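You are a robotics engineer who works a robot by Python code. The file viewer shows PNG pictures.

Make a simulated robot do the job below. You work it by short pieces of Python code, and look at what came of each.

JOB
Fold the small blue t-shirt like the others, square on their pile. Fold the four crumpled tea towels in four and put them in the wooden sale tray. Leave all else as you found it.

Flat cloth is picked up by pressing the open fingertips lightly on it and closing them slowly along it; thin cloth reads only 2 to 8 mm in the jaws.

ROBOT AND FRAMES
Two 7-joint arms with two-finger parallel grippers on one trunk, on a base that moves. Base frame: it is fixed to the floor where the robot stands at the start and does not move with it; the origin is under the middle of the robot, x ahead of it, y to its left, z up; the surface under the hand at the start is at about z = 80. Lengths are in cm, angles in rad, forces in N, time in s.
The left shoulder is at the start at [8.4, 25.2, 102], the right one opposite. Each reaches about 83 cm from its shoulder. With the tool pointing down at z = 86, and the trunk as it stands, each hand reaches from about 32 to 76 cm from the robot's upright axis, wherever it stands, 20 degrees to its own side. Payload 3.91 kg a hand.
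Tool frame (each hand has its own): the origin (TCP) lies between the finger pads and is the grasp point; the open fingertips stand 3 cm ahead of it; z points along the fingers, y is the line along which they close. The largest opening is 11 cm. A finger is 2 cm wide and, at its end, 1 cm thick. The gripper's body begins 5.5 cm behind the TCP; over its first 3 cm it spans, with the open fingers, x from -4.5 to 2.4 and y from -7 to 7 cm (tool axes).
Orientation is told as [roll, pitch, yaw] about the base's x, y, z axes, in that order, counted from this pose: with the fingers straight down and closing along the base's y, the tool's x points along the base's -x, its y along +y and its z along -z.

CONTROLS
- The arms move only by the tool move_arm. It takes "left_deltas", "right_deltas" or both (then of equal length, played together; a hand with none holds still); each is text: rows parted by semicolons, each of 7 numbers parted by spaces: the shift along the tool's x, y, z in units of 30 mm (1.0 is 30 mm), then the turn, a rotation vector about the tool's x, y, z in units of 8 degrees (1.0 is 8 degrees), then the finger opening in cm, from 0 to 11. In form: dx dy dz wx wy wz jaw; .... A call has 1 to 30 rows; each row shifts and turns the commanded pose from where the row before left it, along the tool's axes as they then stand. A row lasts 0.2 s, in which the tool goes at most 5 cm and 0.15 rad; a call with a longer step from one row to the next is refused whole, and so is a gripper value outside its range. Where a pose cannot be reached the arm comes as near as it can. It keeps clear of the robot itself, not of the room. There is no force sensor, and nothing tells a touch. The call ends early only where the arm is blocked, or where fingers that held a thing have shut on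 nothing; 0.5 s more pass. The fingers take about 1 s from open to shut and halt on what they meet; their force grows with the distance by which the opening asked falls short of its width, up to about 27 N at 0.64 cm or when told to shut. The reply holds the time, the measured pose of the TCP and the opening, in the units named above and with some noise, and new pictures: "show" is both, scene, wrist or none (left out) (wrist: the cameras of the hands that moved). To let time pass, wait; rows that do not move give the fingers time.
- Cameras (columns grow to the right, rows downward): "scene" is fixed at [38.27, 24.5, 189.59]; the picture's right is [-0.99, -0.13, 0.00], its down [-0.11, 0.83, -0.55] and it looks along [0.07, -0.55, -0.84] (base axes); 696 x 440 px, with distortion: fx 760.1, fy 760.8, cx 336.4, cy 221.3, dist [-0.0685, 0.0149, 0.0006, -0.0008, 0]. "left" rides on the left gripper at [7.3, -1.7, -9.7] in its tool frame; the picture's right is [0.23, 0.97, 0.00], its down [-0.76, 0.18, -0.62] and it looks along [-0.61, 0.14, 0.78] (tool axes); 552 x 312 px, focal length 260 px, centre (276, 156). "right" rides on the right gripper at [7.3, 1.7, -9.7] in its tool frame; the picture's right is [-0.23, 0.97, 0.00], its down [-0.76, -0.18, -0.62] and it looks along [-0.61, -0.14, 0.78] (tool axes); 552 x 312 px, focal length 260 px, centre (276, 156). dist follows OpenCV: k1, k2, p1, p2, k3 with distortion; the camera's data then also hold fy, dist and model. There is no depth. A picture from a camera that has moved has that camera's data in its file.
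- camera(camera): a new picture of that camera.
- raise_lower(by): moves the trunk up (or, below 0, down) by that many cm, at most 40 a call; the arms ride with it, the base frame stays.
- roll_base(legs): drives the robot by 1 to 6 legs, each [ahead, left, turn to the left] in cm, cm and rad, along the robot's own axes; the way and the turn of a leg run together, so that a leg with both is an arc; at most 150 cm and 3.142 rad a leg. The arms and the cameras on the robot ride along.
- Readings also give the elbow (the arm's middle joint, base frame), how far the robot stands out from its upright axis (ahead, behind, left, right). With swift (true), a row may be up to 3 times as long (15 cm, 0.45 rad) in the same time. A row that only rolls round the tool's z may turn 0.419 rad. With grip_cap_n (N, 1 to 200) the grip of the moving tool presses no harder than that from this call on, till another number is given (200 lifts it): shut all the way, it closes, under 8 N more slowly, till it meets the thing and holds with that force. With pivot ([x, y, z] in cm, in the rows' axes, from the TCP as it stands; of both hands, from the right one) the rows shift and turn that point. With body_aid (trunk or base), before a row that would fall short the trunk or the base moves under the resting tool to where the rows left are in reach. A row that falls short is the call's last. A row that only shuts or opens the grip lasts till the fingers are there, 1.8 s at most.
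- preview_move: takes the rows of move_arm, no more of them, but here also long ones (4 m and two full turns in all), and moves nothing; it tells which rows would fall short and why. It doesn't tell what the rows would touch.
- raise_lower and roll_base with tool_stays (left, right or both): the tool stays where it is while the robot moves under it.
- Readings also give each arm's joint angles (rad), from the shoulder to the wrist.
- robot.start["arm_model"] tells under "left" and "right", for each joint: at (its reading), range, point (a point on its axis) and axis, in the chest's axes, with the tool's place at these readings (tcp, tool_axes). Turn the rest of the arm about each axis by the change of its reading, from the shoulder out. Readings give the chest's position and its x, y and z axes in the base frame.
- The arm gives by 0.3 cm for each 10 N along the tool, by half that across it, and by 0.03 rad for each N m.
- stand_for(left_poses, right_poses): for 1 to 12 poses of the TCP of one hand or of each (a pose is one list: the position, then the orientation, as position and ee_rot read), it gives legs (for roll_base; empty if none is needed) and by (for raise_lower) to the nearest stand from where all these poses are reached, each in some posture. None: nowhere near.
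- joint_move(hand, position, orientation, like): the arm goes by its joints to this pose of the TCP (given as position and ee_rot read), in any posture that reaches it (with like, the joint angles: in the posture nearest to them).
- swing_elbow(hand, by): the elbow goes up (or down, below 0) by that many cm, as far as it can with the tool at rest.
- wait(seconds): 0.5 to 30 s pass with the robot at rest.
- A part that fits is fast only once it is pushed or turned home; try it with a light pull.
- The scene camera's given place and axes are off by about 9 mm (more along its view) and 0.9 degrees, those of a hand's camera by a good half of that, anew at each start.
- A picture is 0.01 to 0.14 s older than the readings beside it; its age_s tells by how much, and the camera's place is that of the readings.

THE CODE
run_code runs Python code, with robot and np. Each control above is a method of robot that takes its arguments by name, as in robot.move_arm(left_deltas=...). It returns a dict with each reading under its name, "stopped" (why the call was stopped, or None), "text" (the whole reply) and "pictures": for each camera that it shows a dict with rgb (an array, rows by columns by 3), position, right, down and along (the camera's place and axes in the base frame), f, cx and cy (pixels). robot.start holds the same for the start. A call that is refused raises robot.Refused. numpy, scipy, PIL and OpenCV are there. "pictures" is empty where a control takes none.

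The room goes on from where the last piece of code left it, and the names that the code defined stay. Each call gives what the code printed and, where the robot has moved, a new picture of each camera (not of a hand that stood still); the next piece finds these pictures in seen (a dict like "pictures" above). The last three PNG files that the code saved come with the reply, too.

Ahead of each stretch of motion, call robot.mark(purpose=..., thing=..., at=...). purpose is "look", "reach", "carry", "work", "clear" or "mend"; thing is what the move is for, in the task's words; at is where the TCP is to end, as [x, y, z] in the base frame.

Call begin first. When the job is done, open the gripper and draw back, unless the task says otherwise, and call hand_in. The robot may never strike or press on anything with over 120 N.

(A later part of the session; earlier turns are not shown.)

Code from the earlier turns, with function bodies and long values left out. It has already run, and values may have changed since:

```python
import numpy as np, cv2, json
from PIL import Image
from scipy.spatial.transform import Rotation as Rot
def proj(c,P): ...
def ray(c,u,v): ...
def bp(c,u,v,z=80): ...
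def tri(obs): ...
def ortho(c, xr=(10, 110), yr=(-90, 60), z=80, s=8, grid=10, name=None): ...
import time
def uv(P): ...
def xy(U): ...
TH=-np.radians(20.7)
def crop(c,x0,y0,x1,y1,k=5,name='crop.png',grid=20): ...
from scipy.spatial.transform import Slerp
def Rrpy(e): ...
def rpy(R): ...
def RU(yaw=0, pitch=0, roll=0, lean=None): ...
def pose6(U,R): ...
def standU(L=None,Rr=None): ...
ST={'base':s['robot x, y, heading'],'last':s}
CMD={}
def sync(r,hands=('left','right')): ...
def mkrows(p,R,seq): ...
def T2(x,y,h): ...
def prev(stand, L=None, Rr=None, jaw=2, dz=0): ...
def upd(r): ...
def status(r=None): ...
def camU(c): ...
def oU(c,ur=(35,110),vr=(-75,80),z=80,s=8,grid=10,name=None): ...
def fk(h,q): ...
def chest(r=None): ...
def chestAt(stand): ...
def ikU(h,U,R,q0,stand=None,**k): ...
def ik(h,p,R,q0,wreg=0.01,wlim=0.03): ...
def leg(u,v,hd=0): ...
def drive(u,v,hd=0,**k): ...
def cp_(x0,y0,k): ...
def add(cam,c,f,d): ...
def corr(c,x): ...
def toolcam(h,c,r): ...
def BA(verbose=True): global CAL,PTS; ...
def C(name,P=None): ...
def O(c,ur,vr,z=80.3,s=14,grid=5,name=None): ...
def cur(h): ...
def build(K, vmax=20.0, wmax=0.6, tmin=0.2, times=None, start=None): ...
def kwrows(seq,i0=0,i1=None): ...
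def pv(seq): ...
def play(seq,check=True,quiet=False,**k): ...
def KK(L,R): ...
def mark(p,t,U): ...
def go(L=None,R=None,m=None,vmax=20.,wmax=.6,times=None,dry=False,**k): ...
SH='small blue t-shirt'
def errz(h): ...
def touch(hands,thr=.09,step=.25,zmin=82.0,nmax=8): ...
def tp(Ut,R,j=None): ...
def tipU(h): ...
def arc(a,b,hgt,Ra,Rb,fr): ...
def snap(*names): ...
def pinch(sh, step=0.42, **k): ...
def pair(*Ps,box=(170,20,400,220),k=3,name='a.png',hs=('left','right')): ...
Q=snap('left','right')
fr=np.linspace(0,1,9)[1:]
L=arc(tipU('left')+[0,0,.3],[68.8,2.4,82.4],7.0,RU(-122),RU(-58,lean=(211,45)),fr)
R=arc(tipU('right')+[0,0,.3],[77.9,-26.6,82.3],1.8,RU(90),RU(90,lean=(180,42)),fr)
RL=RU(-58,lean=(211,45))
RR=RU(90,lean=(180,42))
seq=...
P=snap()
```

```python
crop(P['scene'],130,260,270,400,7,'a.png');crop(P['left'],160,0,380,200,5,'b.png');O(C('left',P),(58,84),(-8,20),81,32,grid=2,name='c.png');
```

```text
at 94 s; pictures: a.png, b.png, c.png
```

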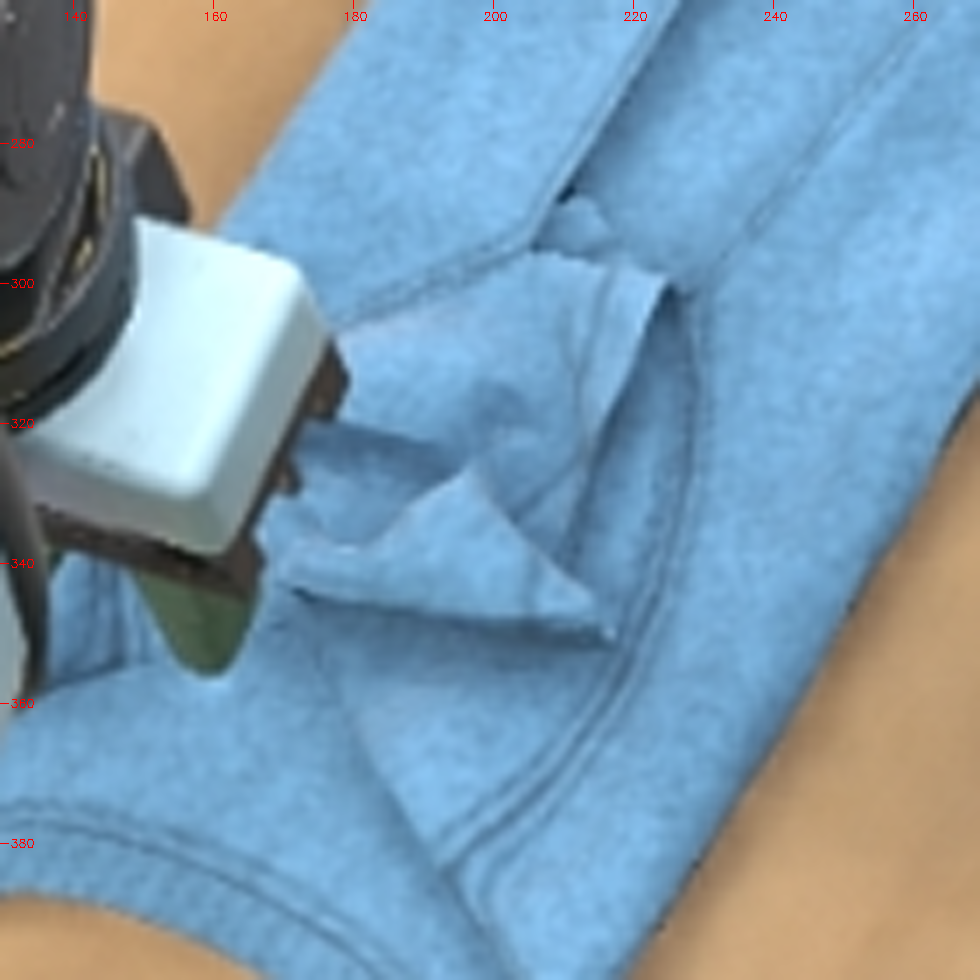

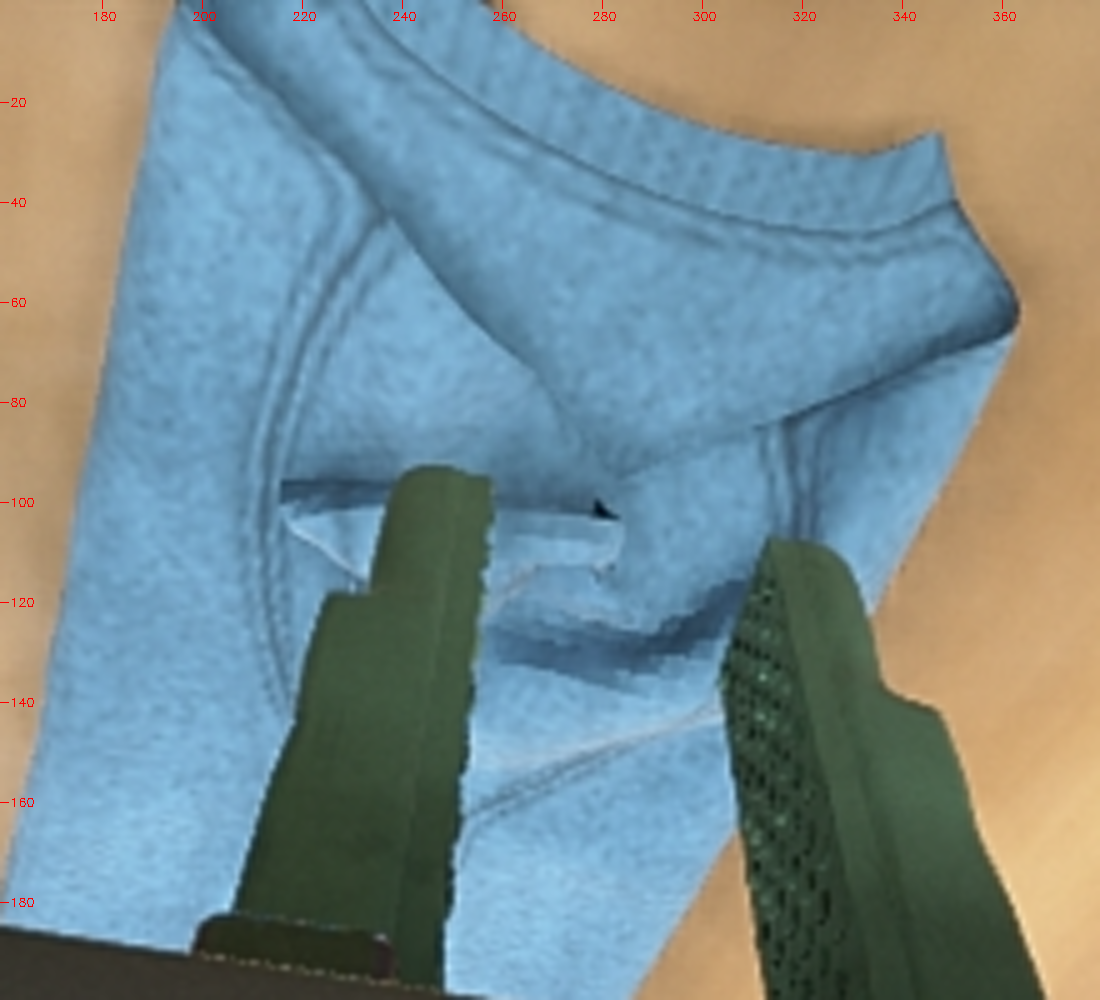

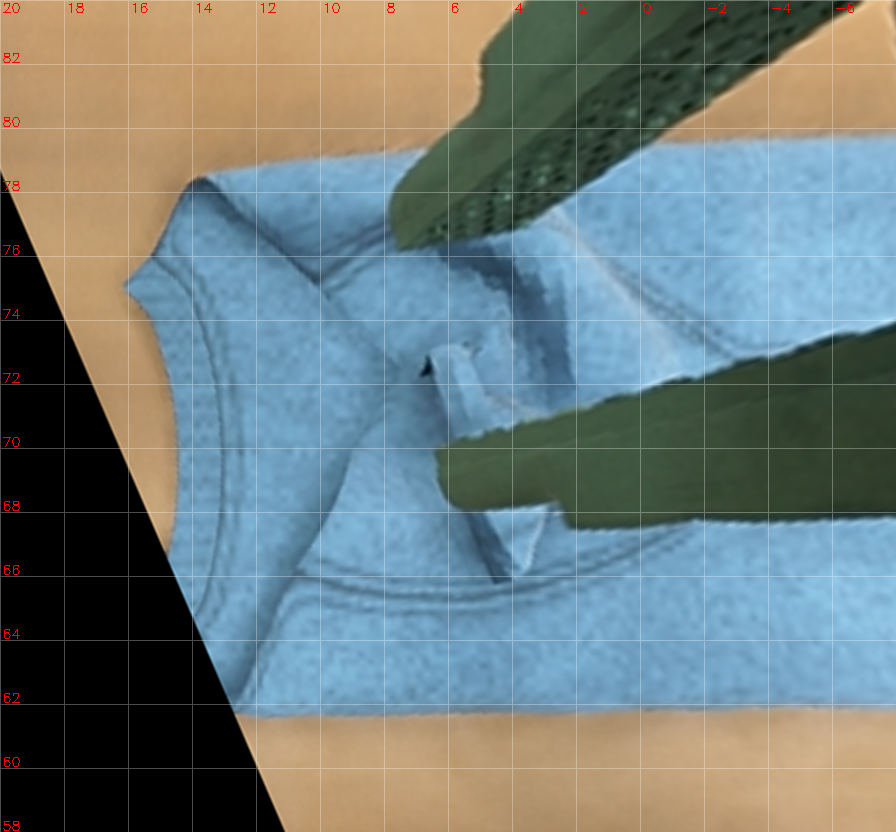

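```python
for pl,pr in((-15,-35),(-20,-40),(-10,-30),(0,-25)):
    Lp=[tp([93.8,-50.5,85.5],RU(8,pl))[:2],tp([92,-36,105],RU(8,pl))[:2]];Rp=[tp([80.3,-52.4,85.5],RU(8,pr))[:2],tp([78.5,-38,105],RU(8,pr))[:2]]
    print(pl,pr,standU(Lp,Rp),standU(Lp[:1],None))
    for st in((30,-20,-30),(33,-15,-35),(30,-24,-25)):
        print('  ',st,prev(st,[tp([77,-25,90],RU(0,pl)),tp([77,-25,81],RU(0,pl)),tp([77,-20,108],RU(0,pl)),Lp[1],Lp[0]],[tp([63.5,-25,90],RU(0,pr)),tp([63.5,-25,81],RU(0,pr)),tp([63.5,-20,108],RU(0,pr)),Rp[1],Rp[0]]))
```

```text
-15 -35 (array([ 27.8, -25.7]), np.float64(-29.7), -10.0) (array([ 20.3, -33.3]), np.float64(-59.7), 0.0)
Traceback (most recent call last):
  File "code46", line 6, in <module>
    print('  ',st,prev(st,[tp([77,-25,90],RU(0,pl)),tp([77,-25,81],RU(0,pl)),tp([77,-20,108],RU(0,pl)),Lp[1],Lp[0]],[tp([63.5,-25,90],RU(0,pr)),tp([63.5,-25,81],RU(0,pr)),tp([63.5,-20,108],RU(0,pr)),Rp[1],Rp[0]]))
                  ~~~~^^^^^^^^^^^^^^^^^^^^^^^^^^^^^^^^^^^^^^^^^^^^^^^^^^^^^^^^^^^^^^^^^^^^^^^^^^^^^^^^^^^^^^^^^^^^^^^^^^^^^^^^^^^^^^^^^^^^^^^^^^^^^^^^^^^^^^^^^^^^^^^^^^^^^^^^^^^^^^^^^^^^^^^^^^^^^^^^^^^^^^^^^^^^^^
  File "code8", line 22, in prev
    if S: kw[h+'_deltas']=mkrows(CMD[h][0],CMD[h][1],[(M[:3,:3]@xy(a[0])+M[:3,3]-[0,0,dz],M[:3,:3]@a[1],a[2] if len(a)>2 else jaw) for a in S])
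                          ~~~~~~^^^^^^^^^^^^^^^^^^^^^^^^^^^^^^^^^^^^^^^^^^^^^^^^^^^^^^^^^^^^^^^^^^^^^^^^^^^^^^^^^^^^^^^^^^^^^^^^^^^^^^^^^^^^^^^
  File "code8", line 11, in mkrows
    out.append(' '.join('%.4f'%a for a in (*d,*w))+' %.2f'%j); p,R=q,Q
                                                   ~~~~~~~^~
TypeError: must be real number, not NoneType
at 94 s; pictures: scene
```

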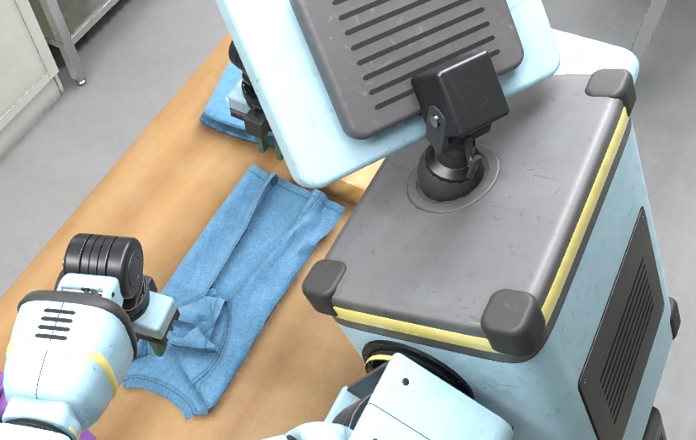

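```python
import re
def prev(stand,L=None,Rr=None,jaw=1,dz=0):
    M=np.eye(4)
    if stand is not None:
        b=xy(stand[:2]); M=T2(*ST['base'])@np.linalg.inv(T2(b[0],b[1],TH+np.radians(stand[2])))
    kw={}
    for h,S in (('left',L),('right',Rr)):
        if S: kw[h+'_deltas']=mkrows(CMD[h][0],CMD[h][1],[(M[:3,:3]@xy(a[0])+M[:3,3]-[0,0,dz],M[:3,:3]@a[1],a[2] if len(a)>2 and a[2] is not None else jaw) for a in S])
    try: t=robot.preview_move(**kw)['text']
    except robot.Refused as e: return 'REFUSED '+str(e)
    return t.replace('; with body_aid the robot looks for a place from which the rows are in reach','').replace(' (1 is at the shoulder)','').replace('\n',' | ')
for pl,pr in((-15,-35),(-5,-30)):
    Lp=[tp([93.8,-50.5,85.5],RU(8,pl))[:2],tp([92,-36,105],RU(8,pl))[:2]];Rp=[tp([80.3,-52.4,85.5],RU(8,pr))[:2],tp([78.5,-38,105],RU(8,pr))[:2]]
    print(pl,pr,standU(Lp,Rp))
    for st in((28,-25,-30),(33,-18,-35)):
        print('  ',st,prev(st,[tp([77,-25,90],RU(0,pl)),tp([77,-25,81],RU(0,pl)),tp([77,-20,105],RU(0,pl)),Lp[1],Lp[0]],[tp([63.5,-25,90],RU(0,pr)),tp([63.5,-25,81],RU(0,pr)),tp([63.5,-20,105],RU(0,pr)),Rp[1],Rp[0]]))
for pl,pr in((15,-15),(5,-25),(10,-10)):
  for st in (None,(24,-6,0),(22,-4,-10)):
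    print(pl,pr,st,prev(st,[tp([77,12,92],RU(0,pl)),tp([77,12,81],RU(0,pl)),tp([77,-6,96],RU(0,pl)),tp([77,-24,83],RU(0,pl))],[tp([63.5,-10,92],RU(0,pr)),tp([63.5,12,81],RU(0,pr)),tp([63.5,-6,96],RU(0,pr)),tp([63.5,-24,83],RU(0,pr))]))
```

```text
-15 -35 (array([ 27.8, -25.7]), np.float64(-29.7), -10.0)
   (28, -25, -30) right hand would fall short: row 3, 4 (row 3: the arm would meet the robot's body; short by 14.7 cm and 0.0 rad; another posture of the arm reaches the last pose)
   (33, -18, -35) right hand would fall short: row 3, 4 (row 3: the arm would meet the robot's body; short by 16.9 cm and 0.0 rad; another posture of the arm reaches the last pose)
-5 -30 (array([ 80.6, -93. ]), np.float64(-89.7), 10.0)
   (28, -25, -30) right hand would fall short: row 3, 4 (row 3: the arm would meet the robot's body; short by 14.6 cm and 0.0 rad; another posture of the arm reaches the last pose)
   (33, -18, -35) right hand would fall short: row 3, 4 (row 3: the arm would meet the robot's body; short by 15.5 cm and 0.0 rad; another posture of the arm reaches the last pose)
15 -15 None left hand would fall short: row 4 (row 4: the arm would meet the robot's body; short by 3.3 cm and 0.0 rad; no clear posture reaches the last pose from here; it does with the base 0.0 cm ahead and -10.0 to the left; it does with the tool turned by [-0.471, 0.175, 0.14] rad about the base axes) | right hand would fall short: row 2, 3 (row 2: the arm would meet the robot's body; short by 5.2 cm and 0.0 rad; another posture of the arm reaches the last pose)
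15 -15 (24, -6, 0) left hand would fall short: row 4 (row 4: the arm would meet the robot's body; short by 12.2 cm and 0.0 rad; no clear posture reaches the last pose from here; it does with the base 7.1 cm ahead and -7.1 to the left and the trunk moved by -30.0)
15 -15 (22, -4, -10) left hand would fall short: row 4 (row 4: the arm would meet the robot's body; short by 6.3 cm and 0.0 rad; no clear posture reaches the last pose from here; it does with the base 10.0 cm ahead and 0.0 to the left; it does with the tool turned by [-0.419, -0.297, 0.087] rad about the base axes) | right hand would fall short: row 2 (row 2: the arm would meet the robot's body; short by 4.0 cm and 0.0 rad; another posture of the arm reaches the last pose)
5 -25 None right hand would fall short: row 2, 3 (row 2: the arm would meet the robot's body; short by 6.0 cm and 0.0 rad; another posture of the arm reaches the last pose)
5 -25 (24, -6, 0) left hand would fall short: row 4 (row 4: the arm would meet the robot's body; short by 8.7 cm and 0.0 rad; no clear posture reaches the last pose from here; it does with the base 0.0 cm ahead and -10.0 to the left)
5 -25 (22, -4, -10) left hand would fall short: row 4 (row 4: the arm would meet the robot's body; short by 2.7 cm and 0.0 rad; no clear posture reaches the last pose from here; it does with the base 0.0 cm ahead and -10.0 to the left; it does with the tool turned by [-0.209, -0.157, 0.017] rad about the base axes) | right hand would fall short: row 2 (row 2: the arm would meet the robot's body; short by 3.5 cm and 0.0 rad; another posture of the arm reaches the last pose)
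10 -10 None left hand would fall short: row 4 (row 4: the arm would meet the robot's body; short by 2.1 cm and 0.0 rad; no clear posture reaches the last pose from here; it does with the base 0.0 cm ahead and -10.0 to the left; it does with the tool turned by [-0.244, 0.087, 0.052] rad about the base axes) | right hand would fall short: row 2, 3 (row 2: the arm would meet the robot's body; short by 4.8 cm and 0.0 rad; another posture of the arm reaches the last pose)
10 -10 (24, -6, 0) left hand would fall short: row 4 (row 4: the arm would meet the robot's body; short by 8.9 cm and 0.0 rad; no clear posture reaches the last pose from here; it does with the base 0.0 cm ahead and -10.0 to the left and the trunk moved by -15.0)
10 -10 (22, -4, -10) left hand would fall short: row 4 (row 4: the arm would meet the robot's body; short by 4.3 cm and 0.0 rad; no clear posture reaches the last pose from here; it does with the base 10.0 cm ahead and 0.0 to the left; it does with the tool turned by [-0.419, -0.297, 0.07] rad about the base axes) | right hand would fall short: row 2 (row 2: the arm would meet the robot's body; short by 4.3 cm and 0.0 rad; another posture of the arm reaches the last pose)
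at 94 s; pictures: scene
```

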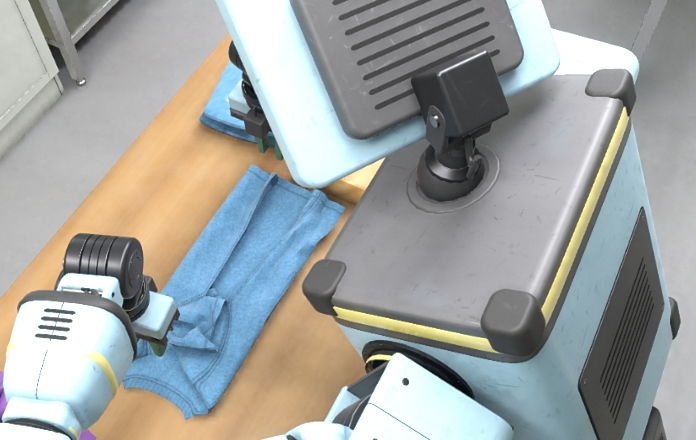

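```python
import itertools
def score(t):
    if 'every row' in t: return 0
    if 'REFUSED' in t: return 99
    return sum(float(a)+20*float(b) for a,b in re.findall(r'short by ([\d.]+) cm and ([\d.]+) rad',t))+.1
t0=time.time();res=[]
for (pl,pr),u0,v0,hd in itertools.product(((10,-10),(0,-22)),(20,26),(-12,-7,-2),(-20,-10,0)):
    t=prev((u0,v0,hd),[tp([77,12,92],RU(0,pl)),tp([77,12,81],RU(0,pl)),tp([77,-6,92],RU(0,pl)),tp([77,-24,83],RU(0,pl))],[tp([63.5,-10,92],RU(0,pr)),tp([63.5,12,81],RU(0,pr)),tp([63.5,-6,92],RU(0,pr)),tp([63.5,-24,83],RU(0,pr))])
    res.append((round(score(t),1),pl,pr,u0,v0,hd,t))
    if time.time()-t0>200:break
print(time.time()-t0,len(res))
for a in sorted(res)[:12]:print(a[:6],a[6][:230])
```

```text
14.946154117584229 36
(3.0, 0, -22, 26, -2, -10) left hand would fall short: row 4 (row 4: the arm would meet the robot's body; short by 1.4 cm and 0.0 rad; no clear posture reaches the last pose from here; it does with the base 0.0 cm ahead and -10.0 to the left; it does with t
(4.3, 0, -22, 26, -7, 0) left hand would fall short: row 4 (row 4: the arm would meet the robot's body; short by 3.0 cm and 0.0 rad; no clear posture reaches the last pose from here; it does with the base 0.0 cm ahead and -10.0 to the left; it does with t
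(4.9, 10, -10, 26, -2, -10) left hand would fall short: row 4 (row 4: the arm would meet the robot's body; short by 3.3 cm and 0.0 rad; no clear posture reaches the last pose from here; it does with the base 0.0 cm ahead and -10.0 to the left; it does with t
(6.3, 0, -22, 20, -2, -10) left hand would fall short: row 4 (row 4: the arm would meet the robot's body; short by 4.7 cm and 0.0 rad; no clear posture reaches the last pose from here; it does with the base 7.1 cm ahead and -7.1 to the left; it does with th
(6.3, 10, -10, 26, -12, 0) right hand would fall short: row 2, 3 (row 2: the arm would meet the robot's body; short by 6.2 cm and 0.0 rad; another posture of the arm reaches the last pose)
(6.9, 10, -10, 26, -7, 0) left hand would fall short: row 4 (row 4: the arm would meet the robot's body; short by 6.8 cm and 0.0 rad; no clear posture reaches the last pose from here; it does with the base 0.0 cm ahead and -10.0 to the left; it does with t
(7.3, 0, -22, 20, -7, -10) right hand would fall short: row 2, 3 (row 2: the arm would meet the robot's body; short by 7.2 cm and 0.0 rad; another posture of the arm reaches the last pose)
(7.5, 0, -22, 26, -12, 0) right hand would fall short: row 2, 3 (row 2: the arm would meet the robot's body; short by 7.4 cm and 0.0 rad; another posture of the arm reaches the last pose)
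(7.5, 0, -22, 26, -7, -10) right hand would fall short: row 2, 3 (row 2: the arm would meet the robot's body; short by 7.4 cm and 0.0 rad; another posture of the arm reaches the last pose)
(7.5, 0, -22, 26, -2, -20) right hand would fall short: row 2, 3 (row 2: the arm would meet the robot's body; short by 7.4 cm and 0.0 rad; another posture of the arm reaches the last pose)
(7.5, 10, -10, 26, -7, -10) right hand would fall short: row 2, 3 (row 2: the arm would meet the robot's body; short by 7.4 cm and 0.0 rad; another posture of the arm reaches the last pose)
(8.2, 0, -22, 20, -7, 0) left hand would fall short: row 4 (row 4: the arm would meet the robot's body; short by 8.1 cm and 0.0 rad; no clear posture reaches the last pose from here; it does with the base 0.0 cm ahead and -10.0 to the left and the trunk m
at 94 s; pictures: scene
```

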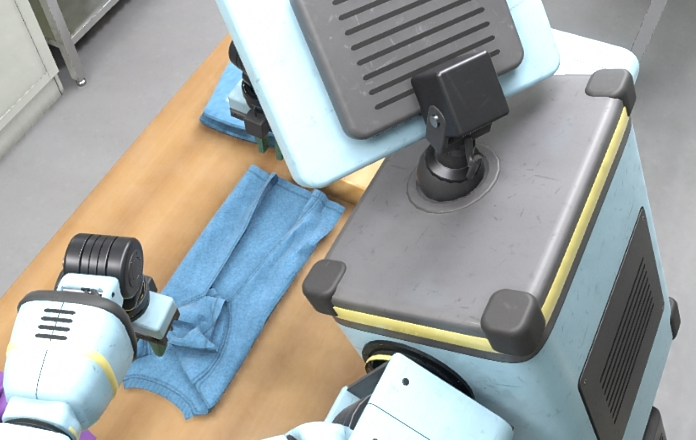

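```python
Ry=RU(-74);Rr=RU(90)
L=[([71.3,2,90],Ry,.4),([71.3,0.6,85.4],Ry,.4),([71.1,1.3,84.6],Ry,.4),([69.9,5.3,84.55],Ry,.4),([68.9,8.8,84.6],Ry,.4),([68.8,10,87],Ry,.4),([72,14,95],RU(-45),3)]
R=[([77,-25.5,89],Rr,.4),([77.8,-25.5,85.6],Rr,.4),([77.2,-25.5,85.05],Rr,.4),([74.5,-25.5,85.0],Rr,.4),([72,-25.5,85.0],Rr,.4),([71,-25.5,87],Rr,.4),([68,-22,94],RU(55),3)]
r=go(L,R,vmax=[16,10,5,6,6,8,14],wmax=.7,m=('work',SH))
P=snap()
O(C('scene',P),(52,92),(-32,20),81,18,name='b.png');
```

```text
rows 20
t 98.4 stopped None base [ 27.7 -10.7] 0.3 chest [26.4, -21.05, 114.54] bow 26.8
  left [71.93 14.   95.06] ypr [-44.6  -0.2  -0.2] open 3.0 err [-0.07 -0.    0.06] 0.5 q [ 2.37  0.92 -1.97  2.06  1.7  -1.36  0.32] elb [ 56.  40. 120.]
  right [ 67.97 -22.02  94.03] ypr [54.8  0.  -0.2] open 3.02 err [-0.03 -0.02  0.03] 0.3 q [ 1.94  0.62 -1.48  2.12  1.51 -1.64  0.54] elb [ 63. -52. 111.]
at 98 s; pictures: scene, right, left, b.png
```

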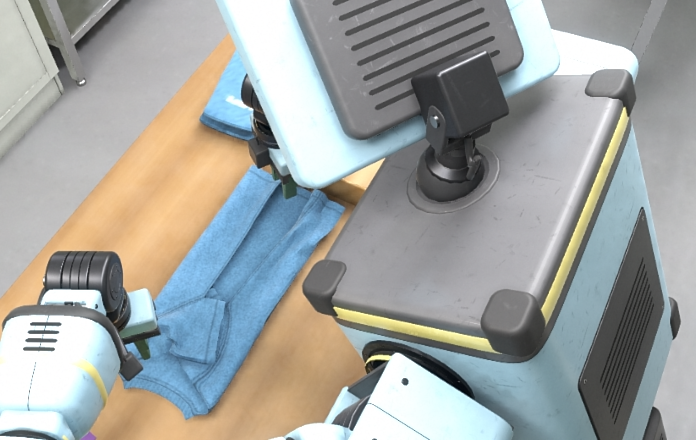

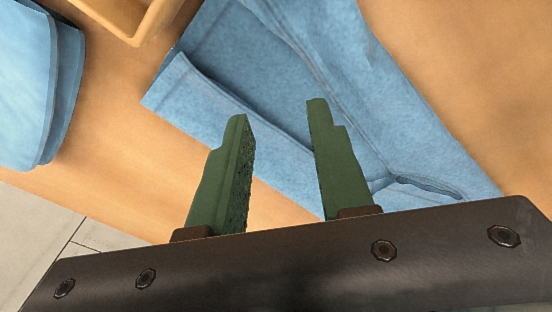

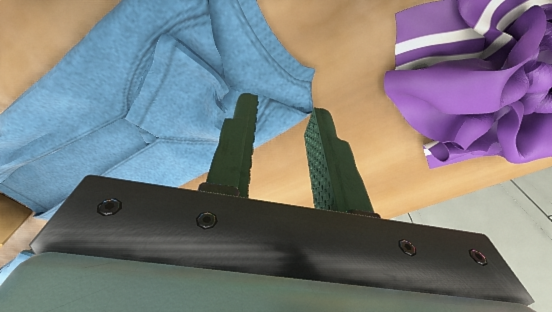

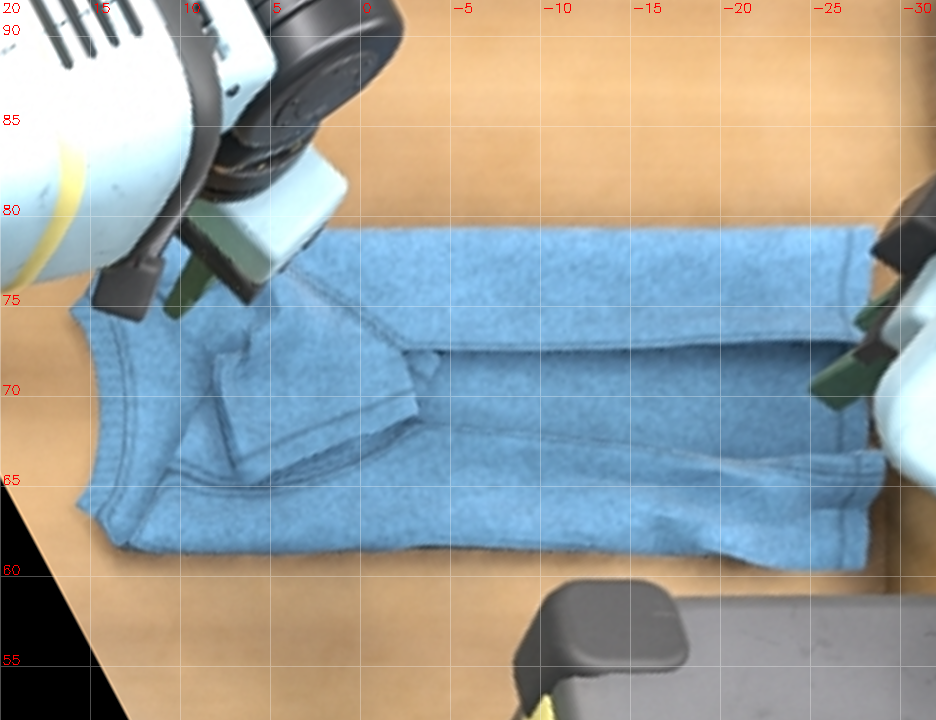

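```python
mark('reach',SH,[74,16,95]);drive(26,0.5,-10)
PL,PR=5,-20
L=[tp([78,14,90],RU(-20,PL),3.4),tp([77.2,12.2,85],RU(0,PL),3.4)];R=[tp([63.5,0,90],RU(20,PR),3.4),tp([63.4,11.9,85],RU(0,PR),3.4)]
go(L,R,dry=True)
r=go(L,R,m=('reach',SH),wmax=.7)
P=snap()
a=O(C('left',P),(58,84),(0,22),80.7,30,grid=2);b=O(C('right',P),(58,84),(0,22),80.7,30,grid=2)
Image.fromarray(np.hstack([a,b])).save('a.png')
```

```text
t 100.3 stopped None base [26.1  0.7] -9.9 chest [28.41, -10.72, 114.55] bow 26.8
  left [73.78 16.99 95.04] ypr [-55.   -0.2  -0.2] open 3.0 err [0. 0. 0.] 0.0 q [ 2.37  0.92 -1.97  2.06  1.7  -1.36  0.31] elb [ 62.  45. 120.]
  right [ 63.58 -17.78  94.01] ypr [44.9  0.  -0.2] open 3.02 err [0. 0. 0.] 0.0 q [ 1.94  0.62 -1.48  2.12  1.51 -1.64  0.54] elb [ 53. -47. 111.]
9 every row is in reach
rows 8
t 102.5 stopped None base [26.1  0.7] -9.9 chest [28.36, -10.73, 114.62] bow 26.7
  left [77.39 12.15 87.98] ypr [0.2 5.1 0. ] open 3.3 err [-0.07 -0.05 -0.01] 0.3 q [ 2.22  0.69 -2.02  1.79  1.73 -1.24  1.21] elb [ 67.  38. 117.]
  right [62.31 11.92 87.81] ypr [  0.1 -20.1  -0.1] open 3.33 err [-0.07  0.02 -0.01] 0.2 q [ 1.77 -0.27 -1.63  1.68  0.97 -1.68  1.75] elb [ 59. -19. 105.]
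at 102 s; pictures: scene, right, left, a.png
```

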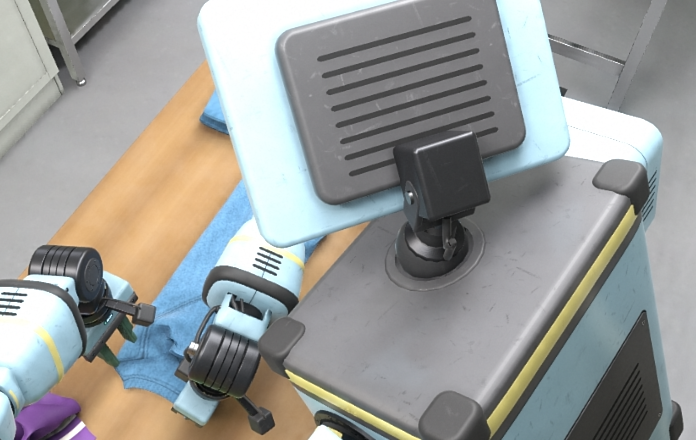

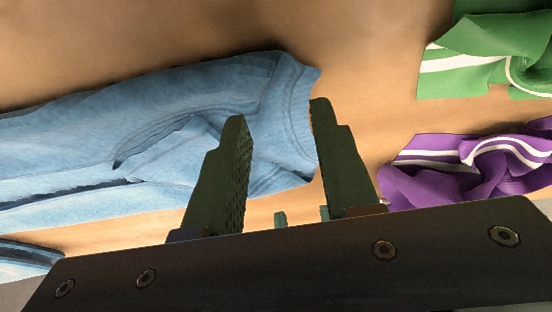

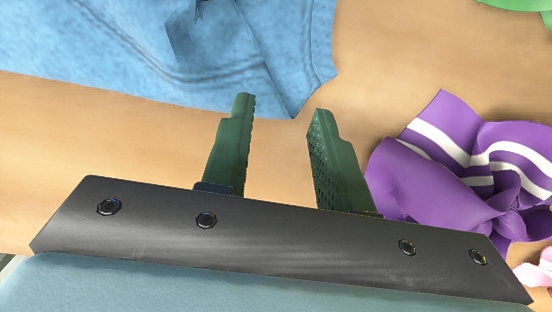

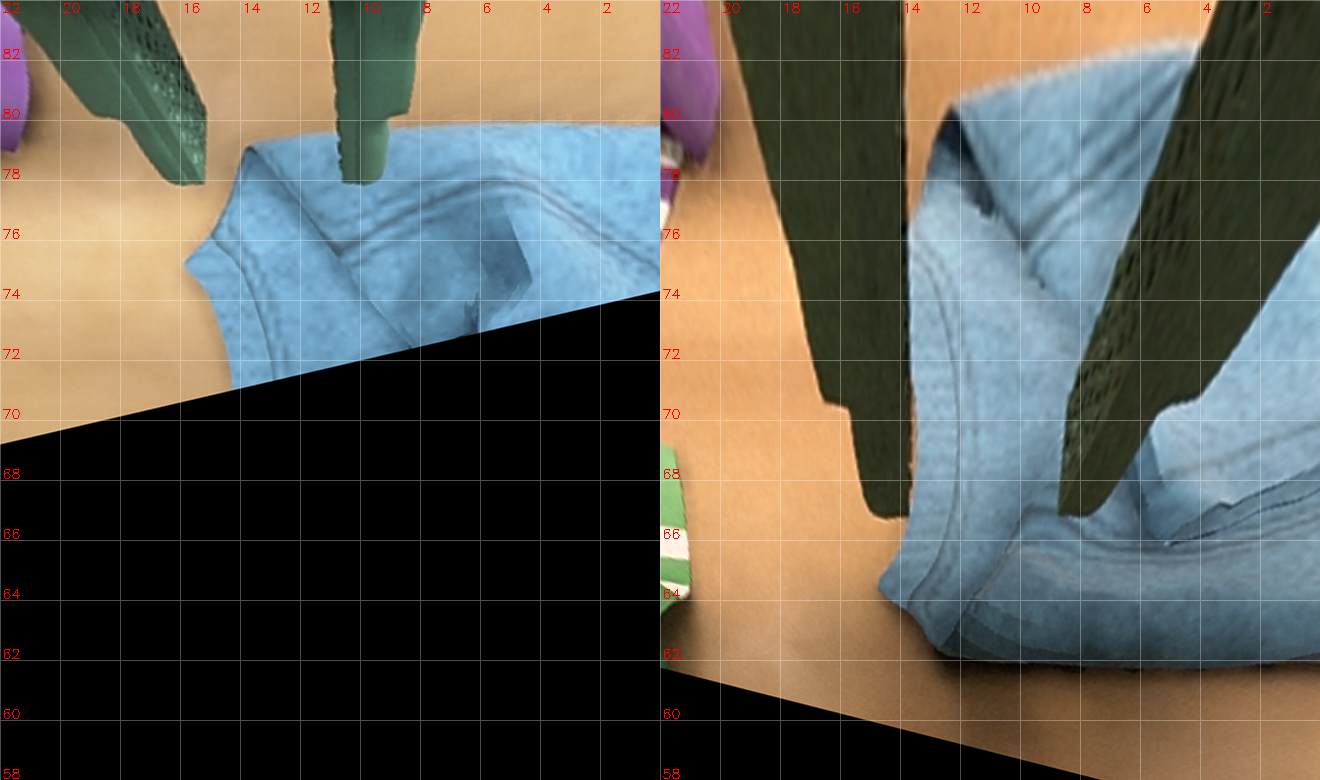

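```python
import tempfile
def crop(c,x0,y0,x1,y1,k=5,name=None,grid=20):
    im=np.ascontiguousarray(c['rgb'][y0:y1,x0:x1]); im=cv2.resize(im,None,fx=k,fy=k,interpolation=cv2.INTER_CUBIC)
    if grid:
        for x in range((x0//grid+1)*grid,x1,grid):
            q=int((x-x0+.5)*k); cv2.line(im,(q,0),(q,8),(255,0,0),1); cv2.putText(im,str(x),(q-10,20),0,.4,(255,0,0),1)
        for y in range((y0//grid+1)*grid,y1,grid):
            q=int((y-y0+.5)*k); cv2.line(im,(0,q),(8,q),(255,0,0),1); cv2.putText(im,str(y),(10,q+4),0,.4,(255,0,0),1)
    if name: Image.fromarray(im).save(name)
    return im
def pair(*Ps,box=(170,20,400,220),k=3,name='a.png',hs=('left','right')):
    Image.fromarray(np.vstack([np.hstack([crop(X[h],*box,k) for h in hs]) for X in Ps])).save(name)
RL=RU(0,PL,-4);RR=RU(0,PR,-4)
r=go([tp([77.4,12.05,82.5],RL),tp([77.4,12.05,80.6],RL)],[tp([64,10.9,82.8],RR),tp([64,10.9,81.1],RR)],m=('reach',SH),vmax=[8,4])
touch(['left','right'],step=.2,thr=.1)
P=snap('left','right')
mark('work',SH,cur('left')[0])
r=pinch({'left':(0,-1),'right':(0,-1)},step=.45)
Q=snap('left','right');pair(P,Q)
```

```text
rows 4
t 103.7 stopped None base [26.1  0.7] -9.9 chest [28.37, -10.69, 114.64] bow 26.7
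  left [77.67 12.24 83.63] ypr [-0.2  5.  -4.1] open 3.3 err [ 0.01 -0.02  0.05] 0.2 q [ 2.13  0.7  -2.04  1.75  1.69 -1.12  1.16] elb [ 67.  39. 115.]
  right [62.99 11.16 83.95] ypr [ -0.2 -19.8  -3.8] open 3.33 err [0.02 0.05 0.04] 0.3 q [ 1.72 -0.28 -1.7   1.6   0.93 -1.66  1.74] elb [ 59. -18. 104.]
{'left': (np.float64(83.38), np.float64(0.05)), 'right': (np.float64(83.71), np.float64(0.08))}
{'left': (np.float64(83.18), np.float64(0.2)), 'right': (np.float64(83.61), np.float64(0.11))}
rows 8
t 106.9 stopped None base [26.1  0.7] -9.9 chest [28.32, -10.69, 114.64] bow 26.7
  left [77.69 10.76 83.41] ypr [-0.1  4.8 -4. ] open 0.22 err [ 0.03 -0.    0.23] 0.2 q [ 2.12  0.66 -2.03  1.74  1.68 -1.12  1.19] elb [ 67.  38. 115.]
  right [62.87  9.65 83.73] ypr [  0.  -20.2  -3.7] open 0.22 err [-0.11  0.04  0.12] 0.4 q [ 1.72 -0.24 -1.71  1.66  0.92 -1.67  1.75] elb [ 59. -20. 103.]
at 107 s; pictures: scene, right, left, a.png
```

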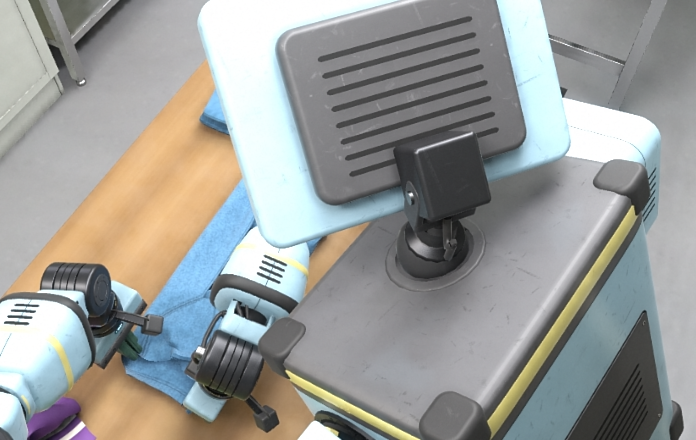

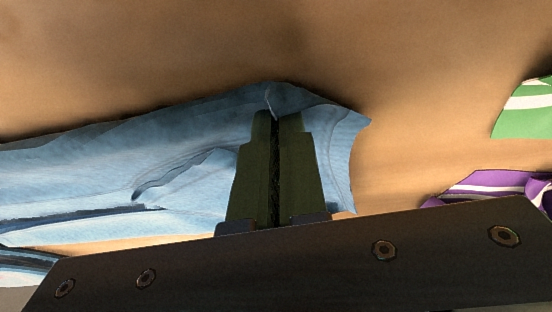

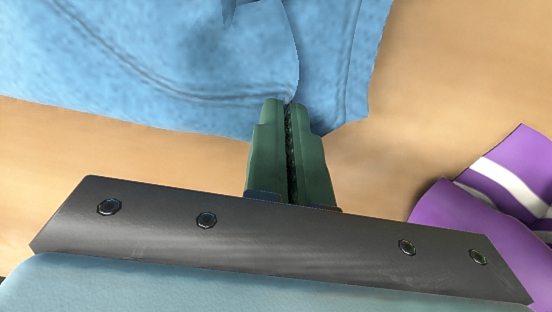

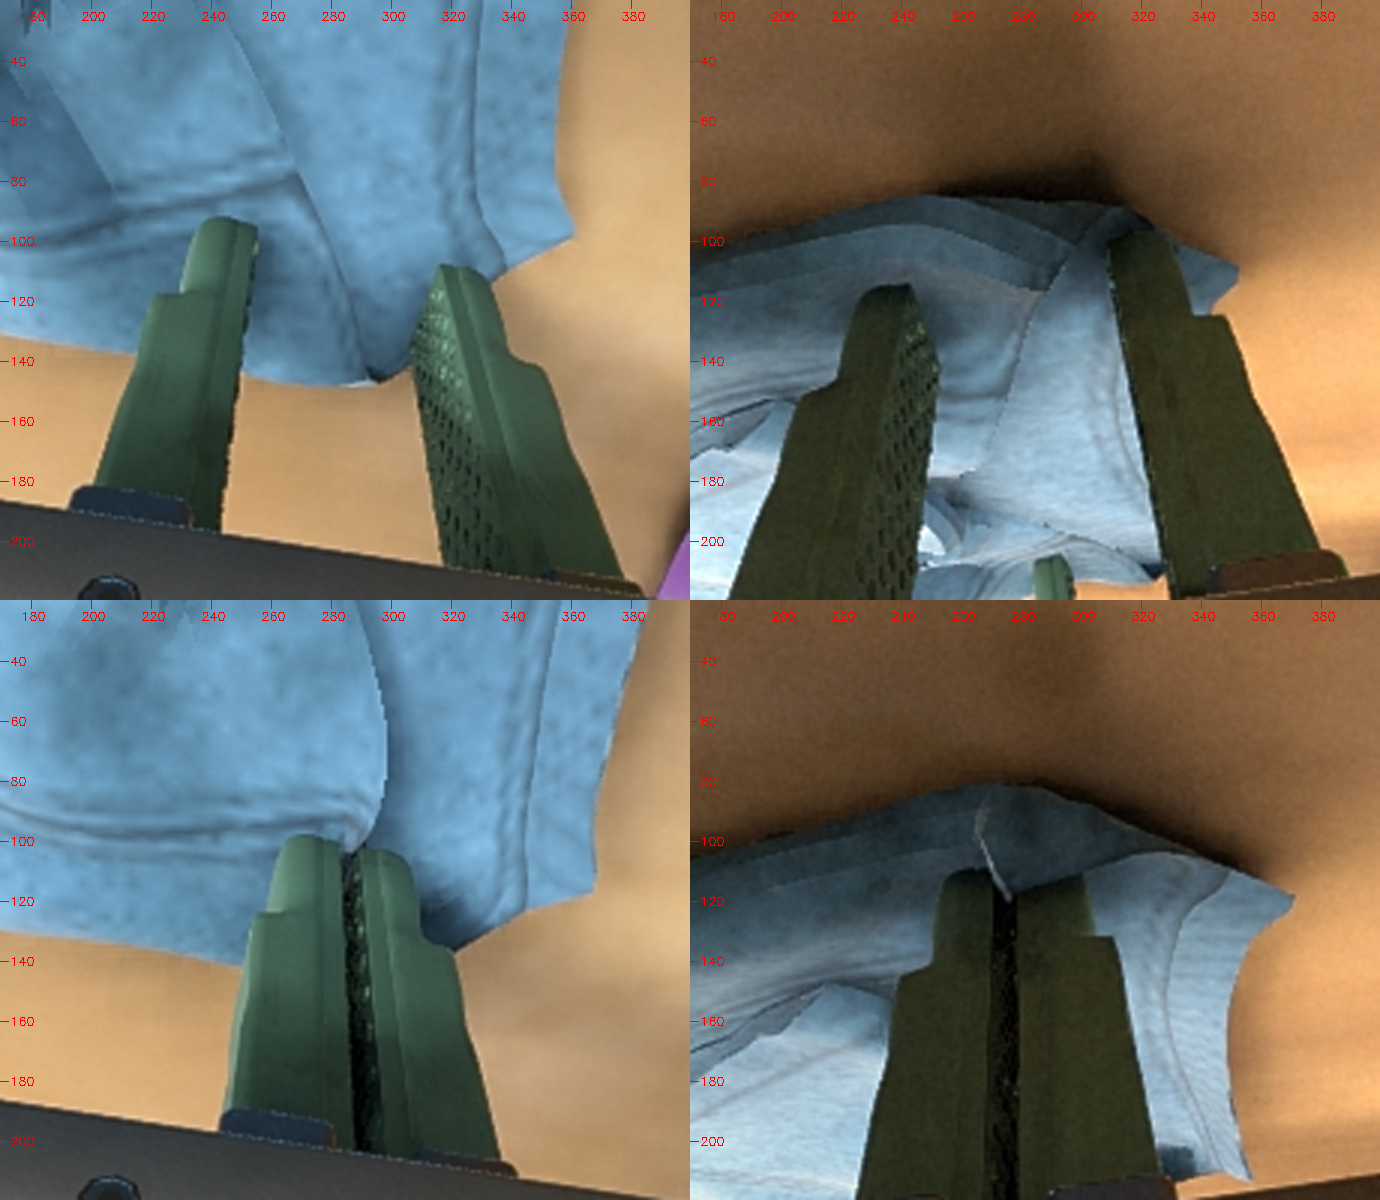

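```python
RL2=RU(0,PL,-8);RR2=RU(0,PR,-8)
tl,tr=tipU('left'),tipU('right')
L=[tp(tl+[0,.5,.4],RL,1.4),tp(tl+[0,1.5,.7],RL,3.4),tp([77.6,13,82.6],RL2,4)]
R=[tp(tr+[0,.5,.4],RR,1.4),tp(tr+[0,1.5,.7],RR,3.4),tp([64,11.5,83],RR2,4)]
r=go(L,R,times=[.4,.4,.5],m=('mend',SH))
P=snap()
a=O(C('left',P),(58,84),(0,22),80.5,30,grid=2);b=O(C('right',P),(58,84),(0,22),80.5,30,grid=2)
Image.fromarray(np.hstack([a,b])).save('a.png')
```

```text
PREVIEW right hand would fall short: row 6, 7 (row 6: the arm would meet the robot's body; short by 0.7 cm and 0.017 rad; no clear posture reaches the last pose from here; it does with the base 7.1 cm ahead and 7.1 to the left; it does with the tool turned by [0.244, 0.105, 0.035] rad about the base axes; with body_aid the robot looks for a place from which the rows are in reach)
Traceback (most recent call last):
  File "code52", line 6, in <module>
    r=go(L,R,times=[.4,.4,.5],m=('mend',SH))
  File "code18", line 53, in go
    return play(seq,**k)
  File "code18", line 38, in play
    if 'short' in t: print('PREVIEW',t); raise Exception('would fall short')
                                         ^^^^^^^^^^^^^^^^^^^^^^^^^^^^^^^^^^^
Exception: would fall short
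at 107 s; pictures: scene
```

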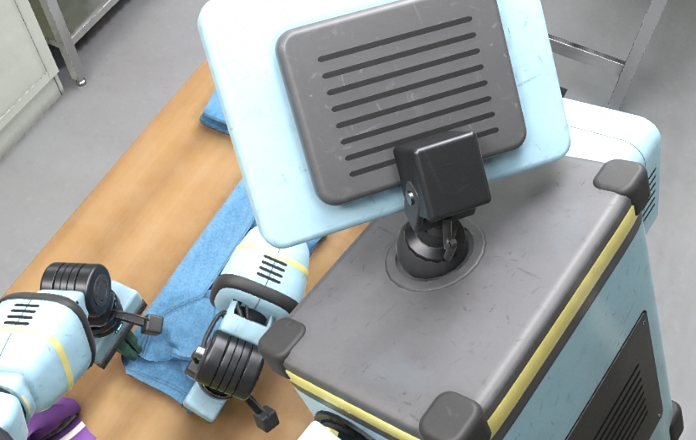

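```python
for pl,pr,ro in((8,-14,-8),(12,-10,-8),(5,-26,-8),(5,-20,-7)):
    RL2=RU(0,pl,-8);RR2=RU(0,pr,ro)
    L=[tp(tl+[0,.5,.4],RL,1.4),tp(tl+[0,1.5,.7],RL,3.4),tp([77.6,13,82.6],RL2,4),tp([77.6,13,80.6],RL2,4)]
    R=[tp(tr+[0,.5,.4],RR,1.4),tp(tr+[0,1.5,.7],RR,3.4),tp([64,11.5,83],RR2,4),tp([64,11.5,81],RR2,4)]
    print(pl,pr,ro,prev(None,L,R)[:170]); print('   ',prev((26.1,4.5,-9.9),L,R)[:170])
```

```text
8 -14 -8 right hand would fall short: row 3 (row 3: the arm would meet the robot's body; short by 1.1 cm and 0.087 rad; no clear posture reaches the last pose from here; it does w
    every row is in reach
12 -10 -8 right hand would fall short: row 3, 4 (row 3: the arm would meet the robot's body; short by 1.1 cm and 0.105 rad; no clear posture reaches the last pose from here; it doe
    every row is in reach
5 -26 -8 right hand would fall short: row 3 (row 3: the arm would meet the robot's body; short by 1.1 cm and 0.087 rad; no clear posture reaches the last pose from here; it does w
    every row is in reach
5 -20 -7 right hand would fall short: row 3 (row 3: the arm would meet the robot's body; short by 0.8 cm and 0.035 rad; no clear posture reaches the last pose from here; it does w
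    every row is in reach
at 108 s; pictures: scene
```

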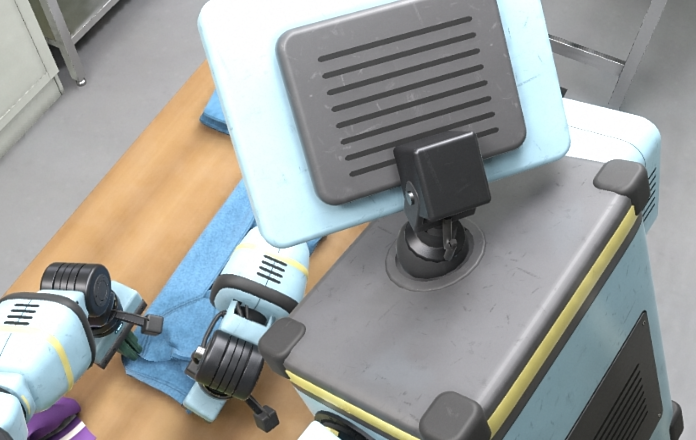

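```python
RL2=RU(0,PL,-8);RR2=RU(0,PR,-7)
L=[tp(tl+[0,.5,.4],RL,1.4),tp(tl+[0,1.5,.7],RL,3.4),tp([77.6,13,82.4],RL2,4)]
R=[tp(tr+[0,.5,.4],RR,1.4),tp(tr+[0,1.5,.7],RR,3.4),tp([64,11.4,82.6],RR,4)]
r=go(L,R,times=[.4,.4,.5],m=('mend',SH))
P=snap()
a=O(C('left',P),(58,84),(0,22),80.5,30,grid=2);b=O(C('right',P),(58,84),(0,22),80.5,30,grid=2)
Image.fromarray(np.hstack([a,b])).save('a.png')
```

```text
rows 7
t 109.5 stopped None base [26.1  0.7] -9.9 chest [28.39, -10.71, 114.56] bow 26.8
  left [77.87 13.42 85.44] ypr [ 0.1  5.  -8.2] open 4.0 err [0.01 0.   0.08] 0.2 q [ 2.14  0.79 -2.    1.79  1.72 -1.12  1.11] elb [ 65.  41. 115.]
  right [62.98 11.61 85.5 ] ypr [ -0.1 -20.1  -3.8] open 4.03 err [0.   0.   0.09] 0.2 q [ 1.75 -0.3  -1.68  1.61  0.96 -1.68  1.74] elb [ 59. -18. 104.]
at 109 s; pictures: scene, right, left, a.png
```

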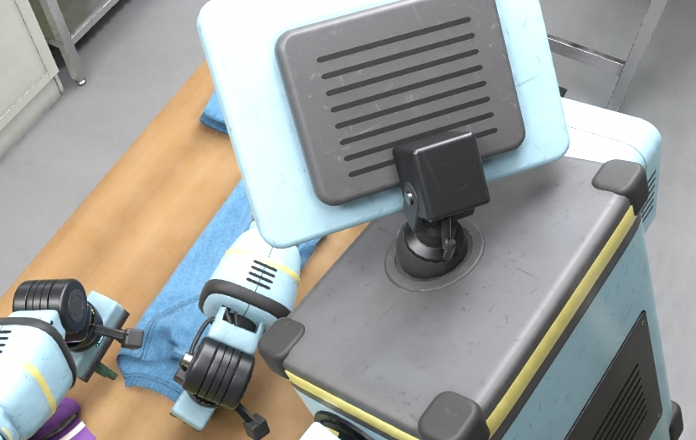

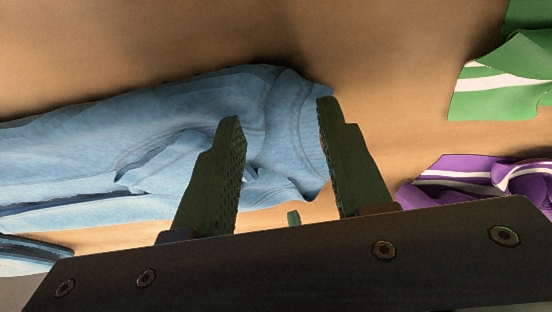

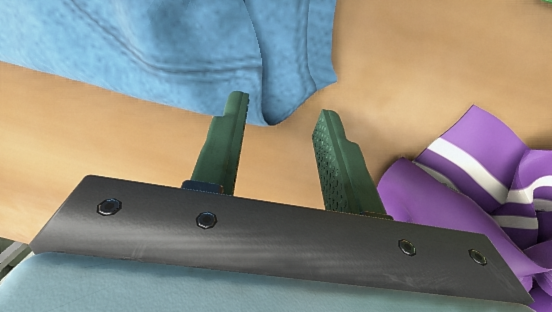

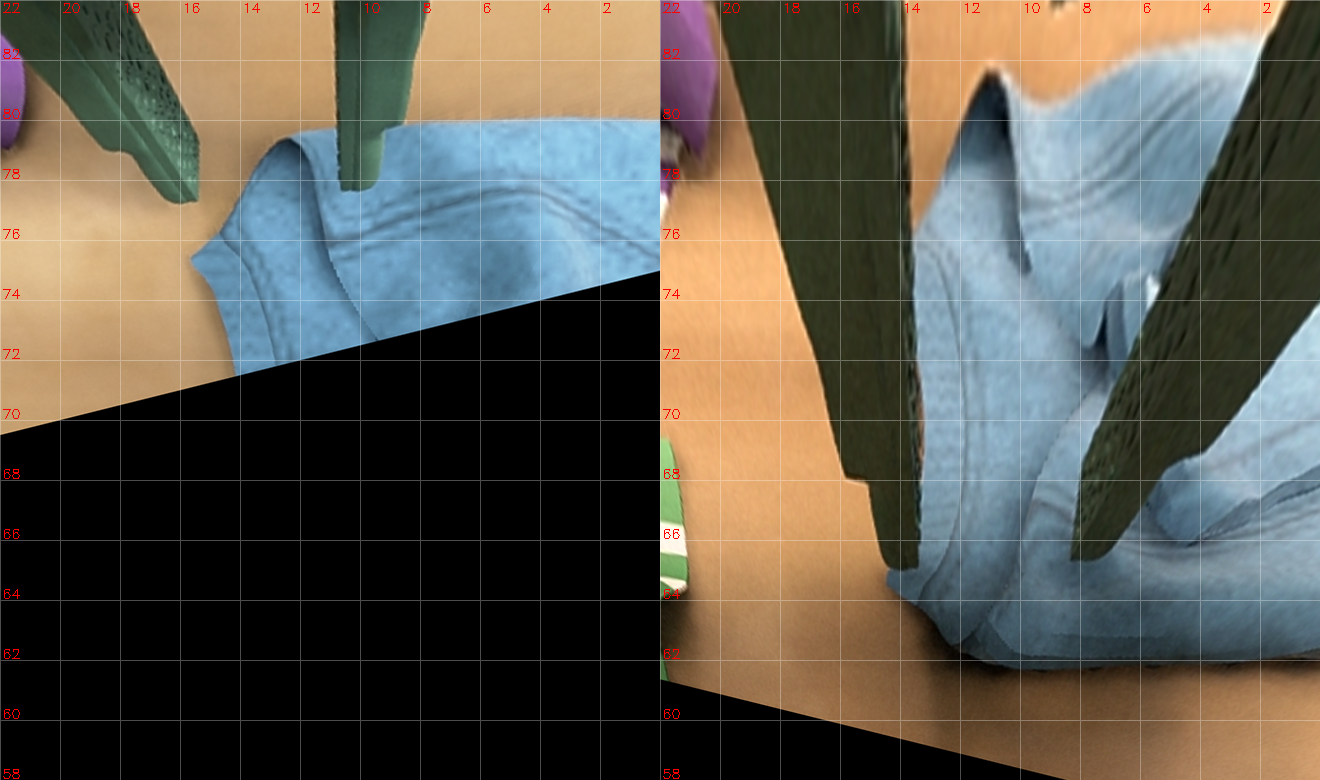

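```python
def scoop(spec,n=9,**k):
    # spec: hand -> (dir to still finger, end orientation); the tip centre keeps its height
    K={}
    for h,(d,Re) in spec.items():
        U,R,j=cur(h);t=tipU(h);d=np.r_[d[:2],0.];sl=Slerp([0,1],Rot.from_matrix([R,Re]))
        K[h]=[tp(t+d*min(j*(i+1)/n,j-.3)/2,sl(min(1,(i+1)/(n*.55))).as_matrix(),j*(1-(i+1)/n)) for i in range(n)]
    return play(K,**k)
r=go([tp([77.6,12.7,80.45],RL2)],[tp([64,11.4,80.85],RR2)],m=('mend',SH),vmax=4)
touch(['left','right'],step=.2,thr=.1)
P=snap('left','right')
mark('work',SH,cur('left')[0])
r=scoop({'left':((0,-1),RU(0,PL,-13)),'right':((0,-1),RU(0,PR,-9.5))})
Q=snap('left','right');pair(P,Q)
```

```text
PREVIEW right hand would fall short: row 2 (row 2: the arm would meet the robot's body; short by 0.6 cm and 0.017 rad; no clear posture reaches the last pose from here; it does with the base 7.1 cm ahead and 7.1 to the left; it does with the tool turned by [0.227, 0.105, 0.035] rad about the base axes; with body_aid the robot looks for a place from which the rows are in reach)
Traceback (most recent call last):
  File "code55", line 9, in <module>
    r=go([tp([77.6,12.7,80.45],RL2)],[tp([64,11.4,80.85],RR2)],m=('mend',SH),vmax=4)
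  File "code18", line 53, in go
    return play(seq,**k)
  File "code18", line 38, in play
    if 'short' in t: print('PREVIEW',t); raise Exception('would fall short')
                                         ^^^^^^^^^^^^^^^^^^^^^^^^^^^^^^^^^^^
Exception: would fall short
at 109 s; pictures: scene
```

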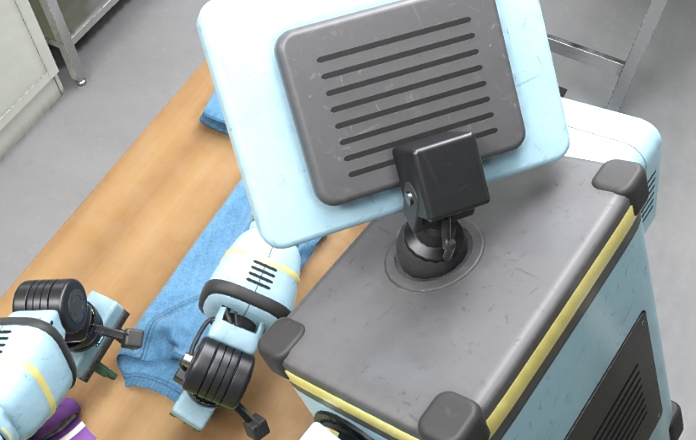

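```python
mark('reach',SH,cur('left')[0]);drive(26.1,4.8,-9.9,tool_stays='both')
P=snap()
a=O(C('left',P),(58,84),(0,22),80.5,30,grid=2);b=O(C('right',P),(58,84),(0,22),80.5,30,grid=2)
Image.fromarray(np.hstack([a,b])).save('a.png')
```

```text
t 111.0 stopped None base [25.9  4.7] -10.1 chest [29.8, -7.02, 114.56] bow 26.8
  left [77.93 13.25 85.39] ypr [ 0.1  5.  -8.1] open 4.0 err [0. 0. 0.] 0.0 q [ 2.13  0.68 -1.99  1.74  1.73 -1.11  1.18] elb [ 67.  42. 115.]
  right [62.99 11.52 85.49] ypr [ -0.1 -20.1  -3.8] open 4.03 err [0. 0. 0.] 0.0 q [ 1.75 -0.18 -1.68  1.75  0.95 -1.7   1.76] elb [ 60. -18. 104.]
at 111 s; pictures: scene, a.png
```

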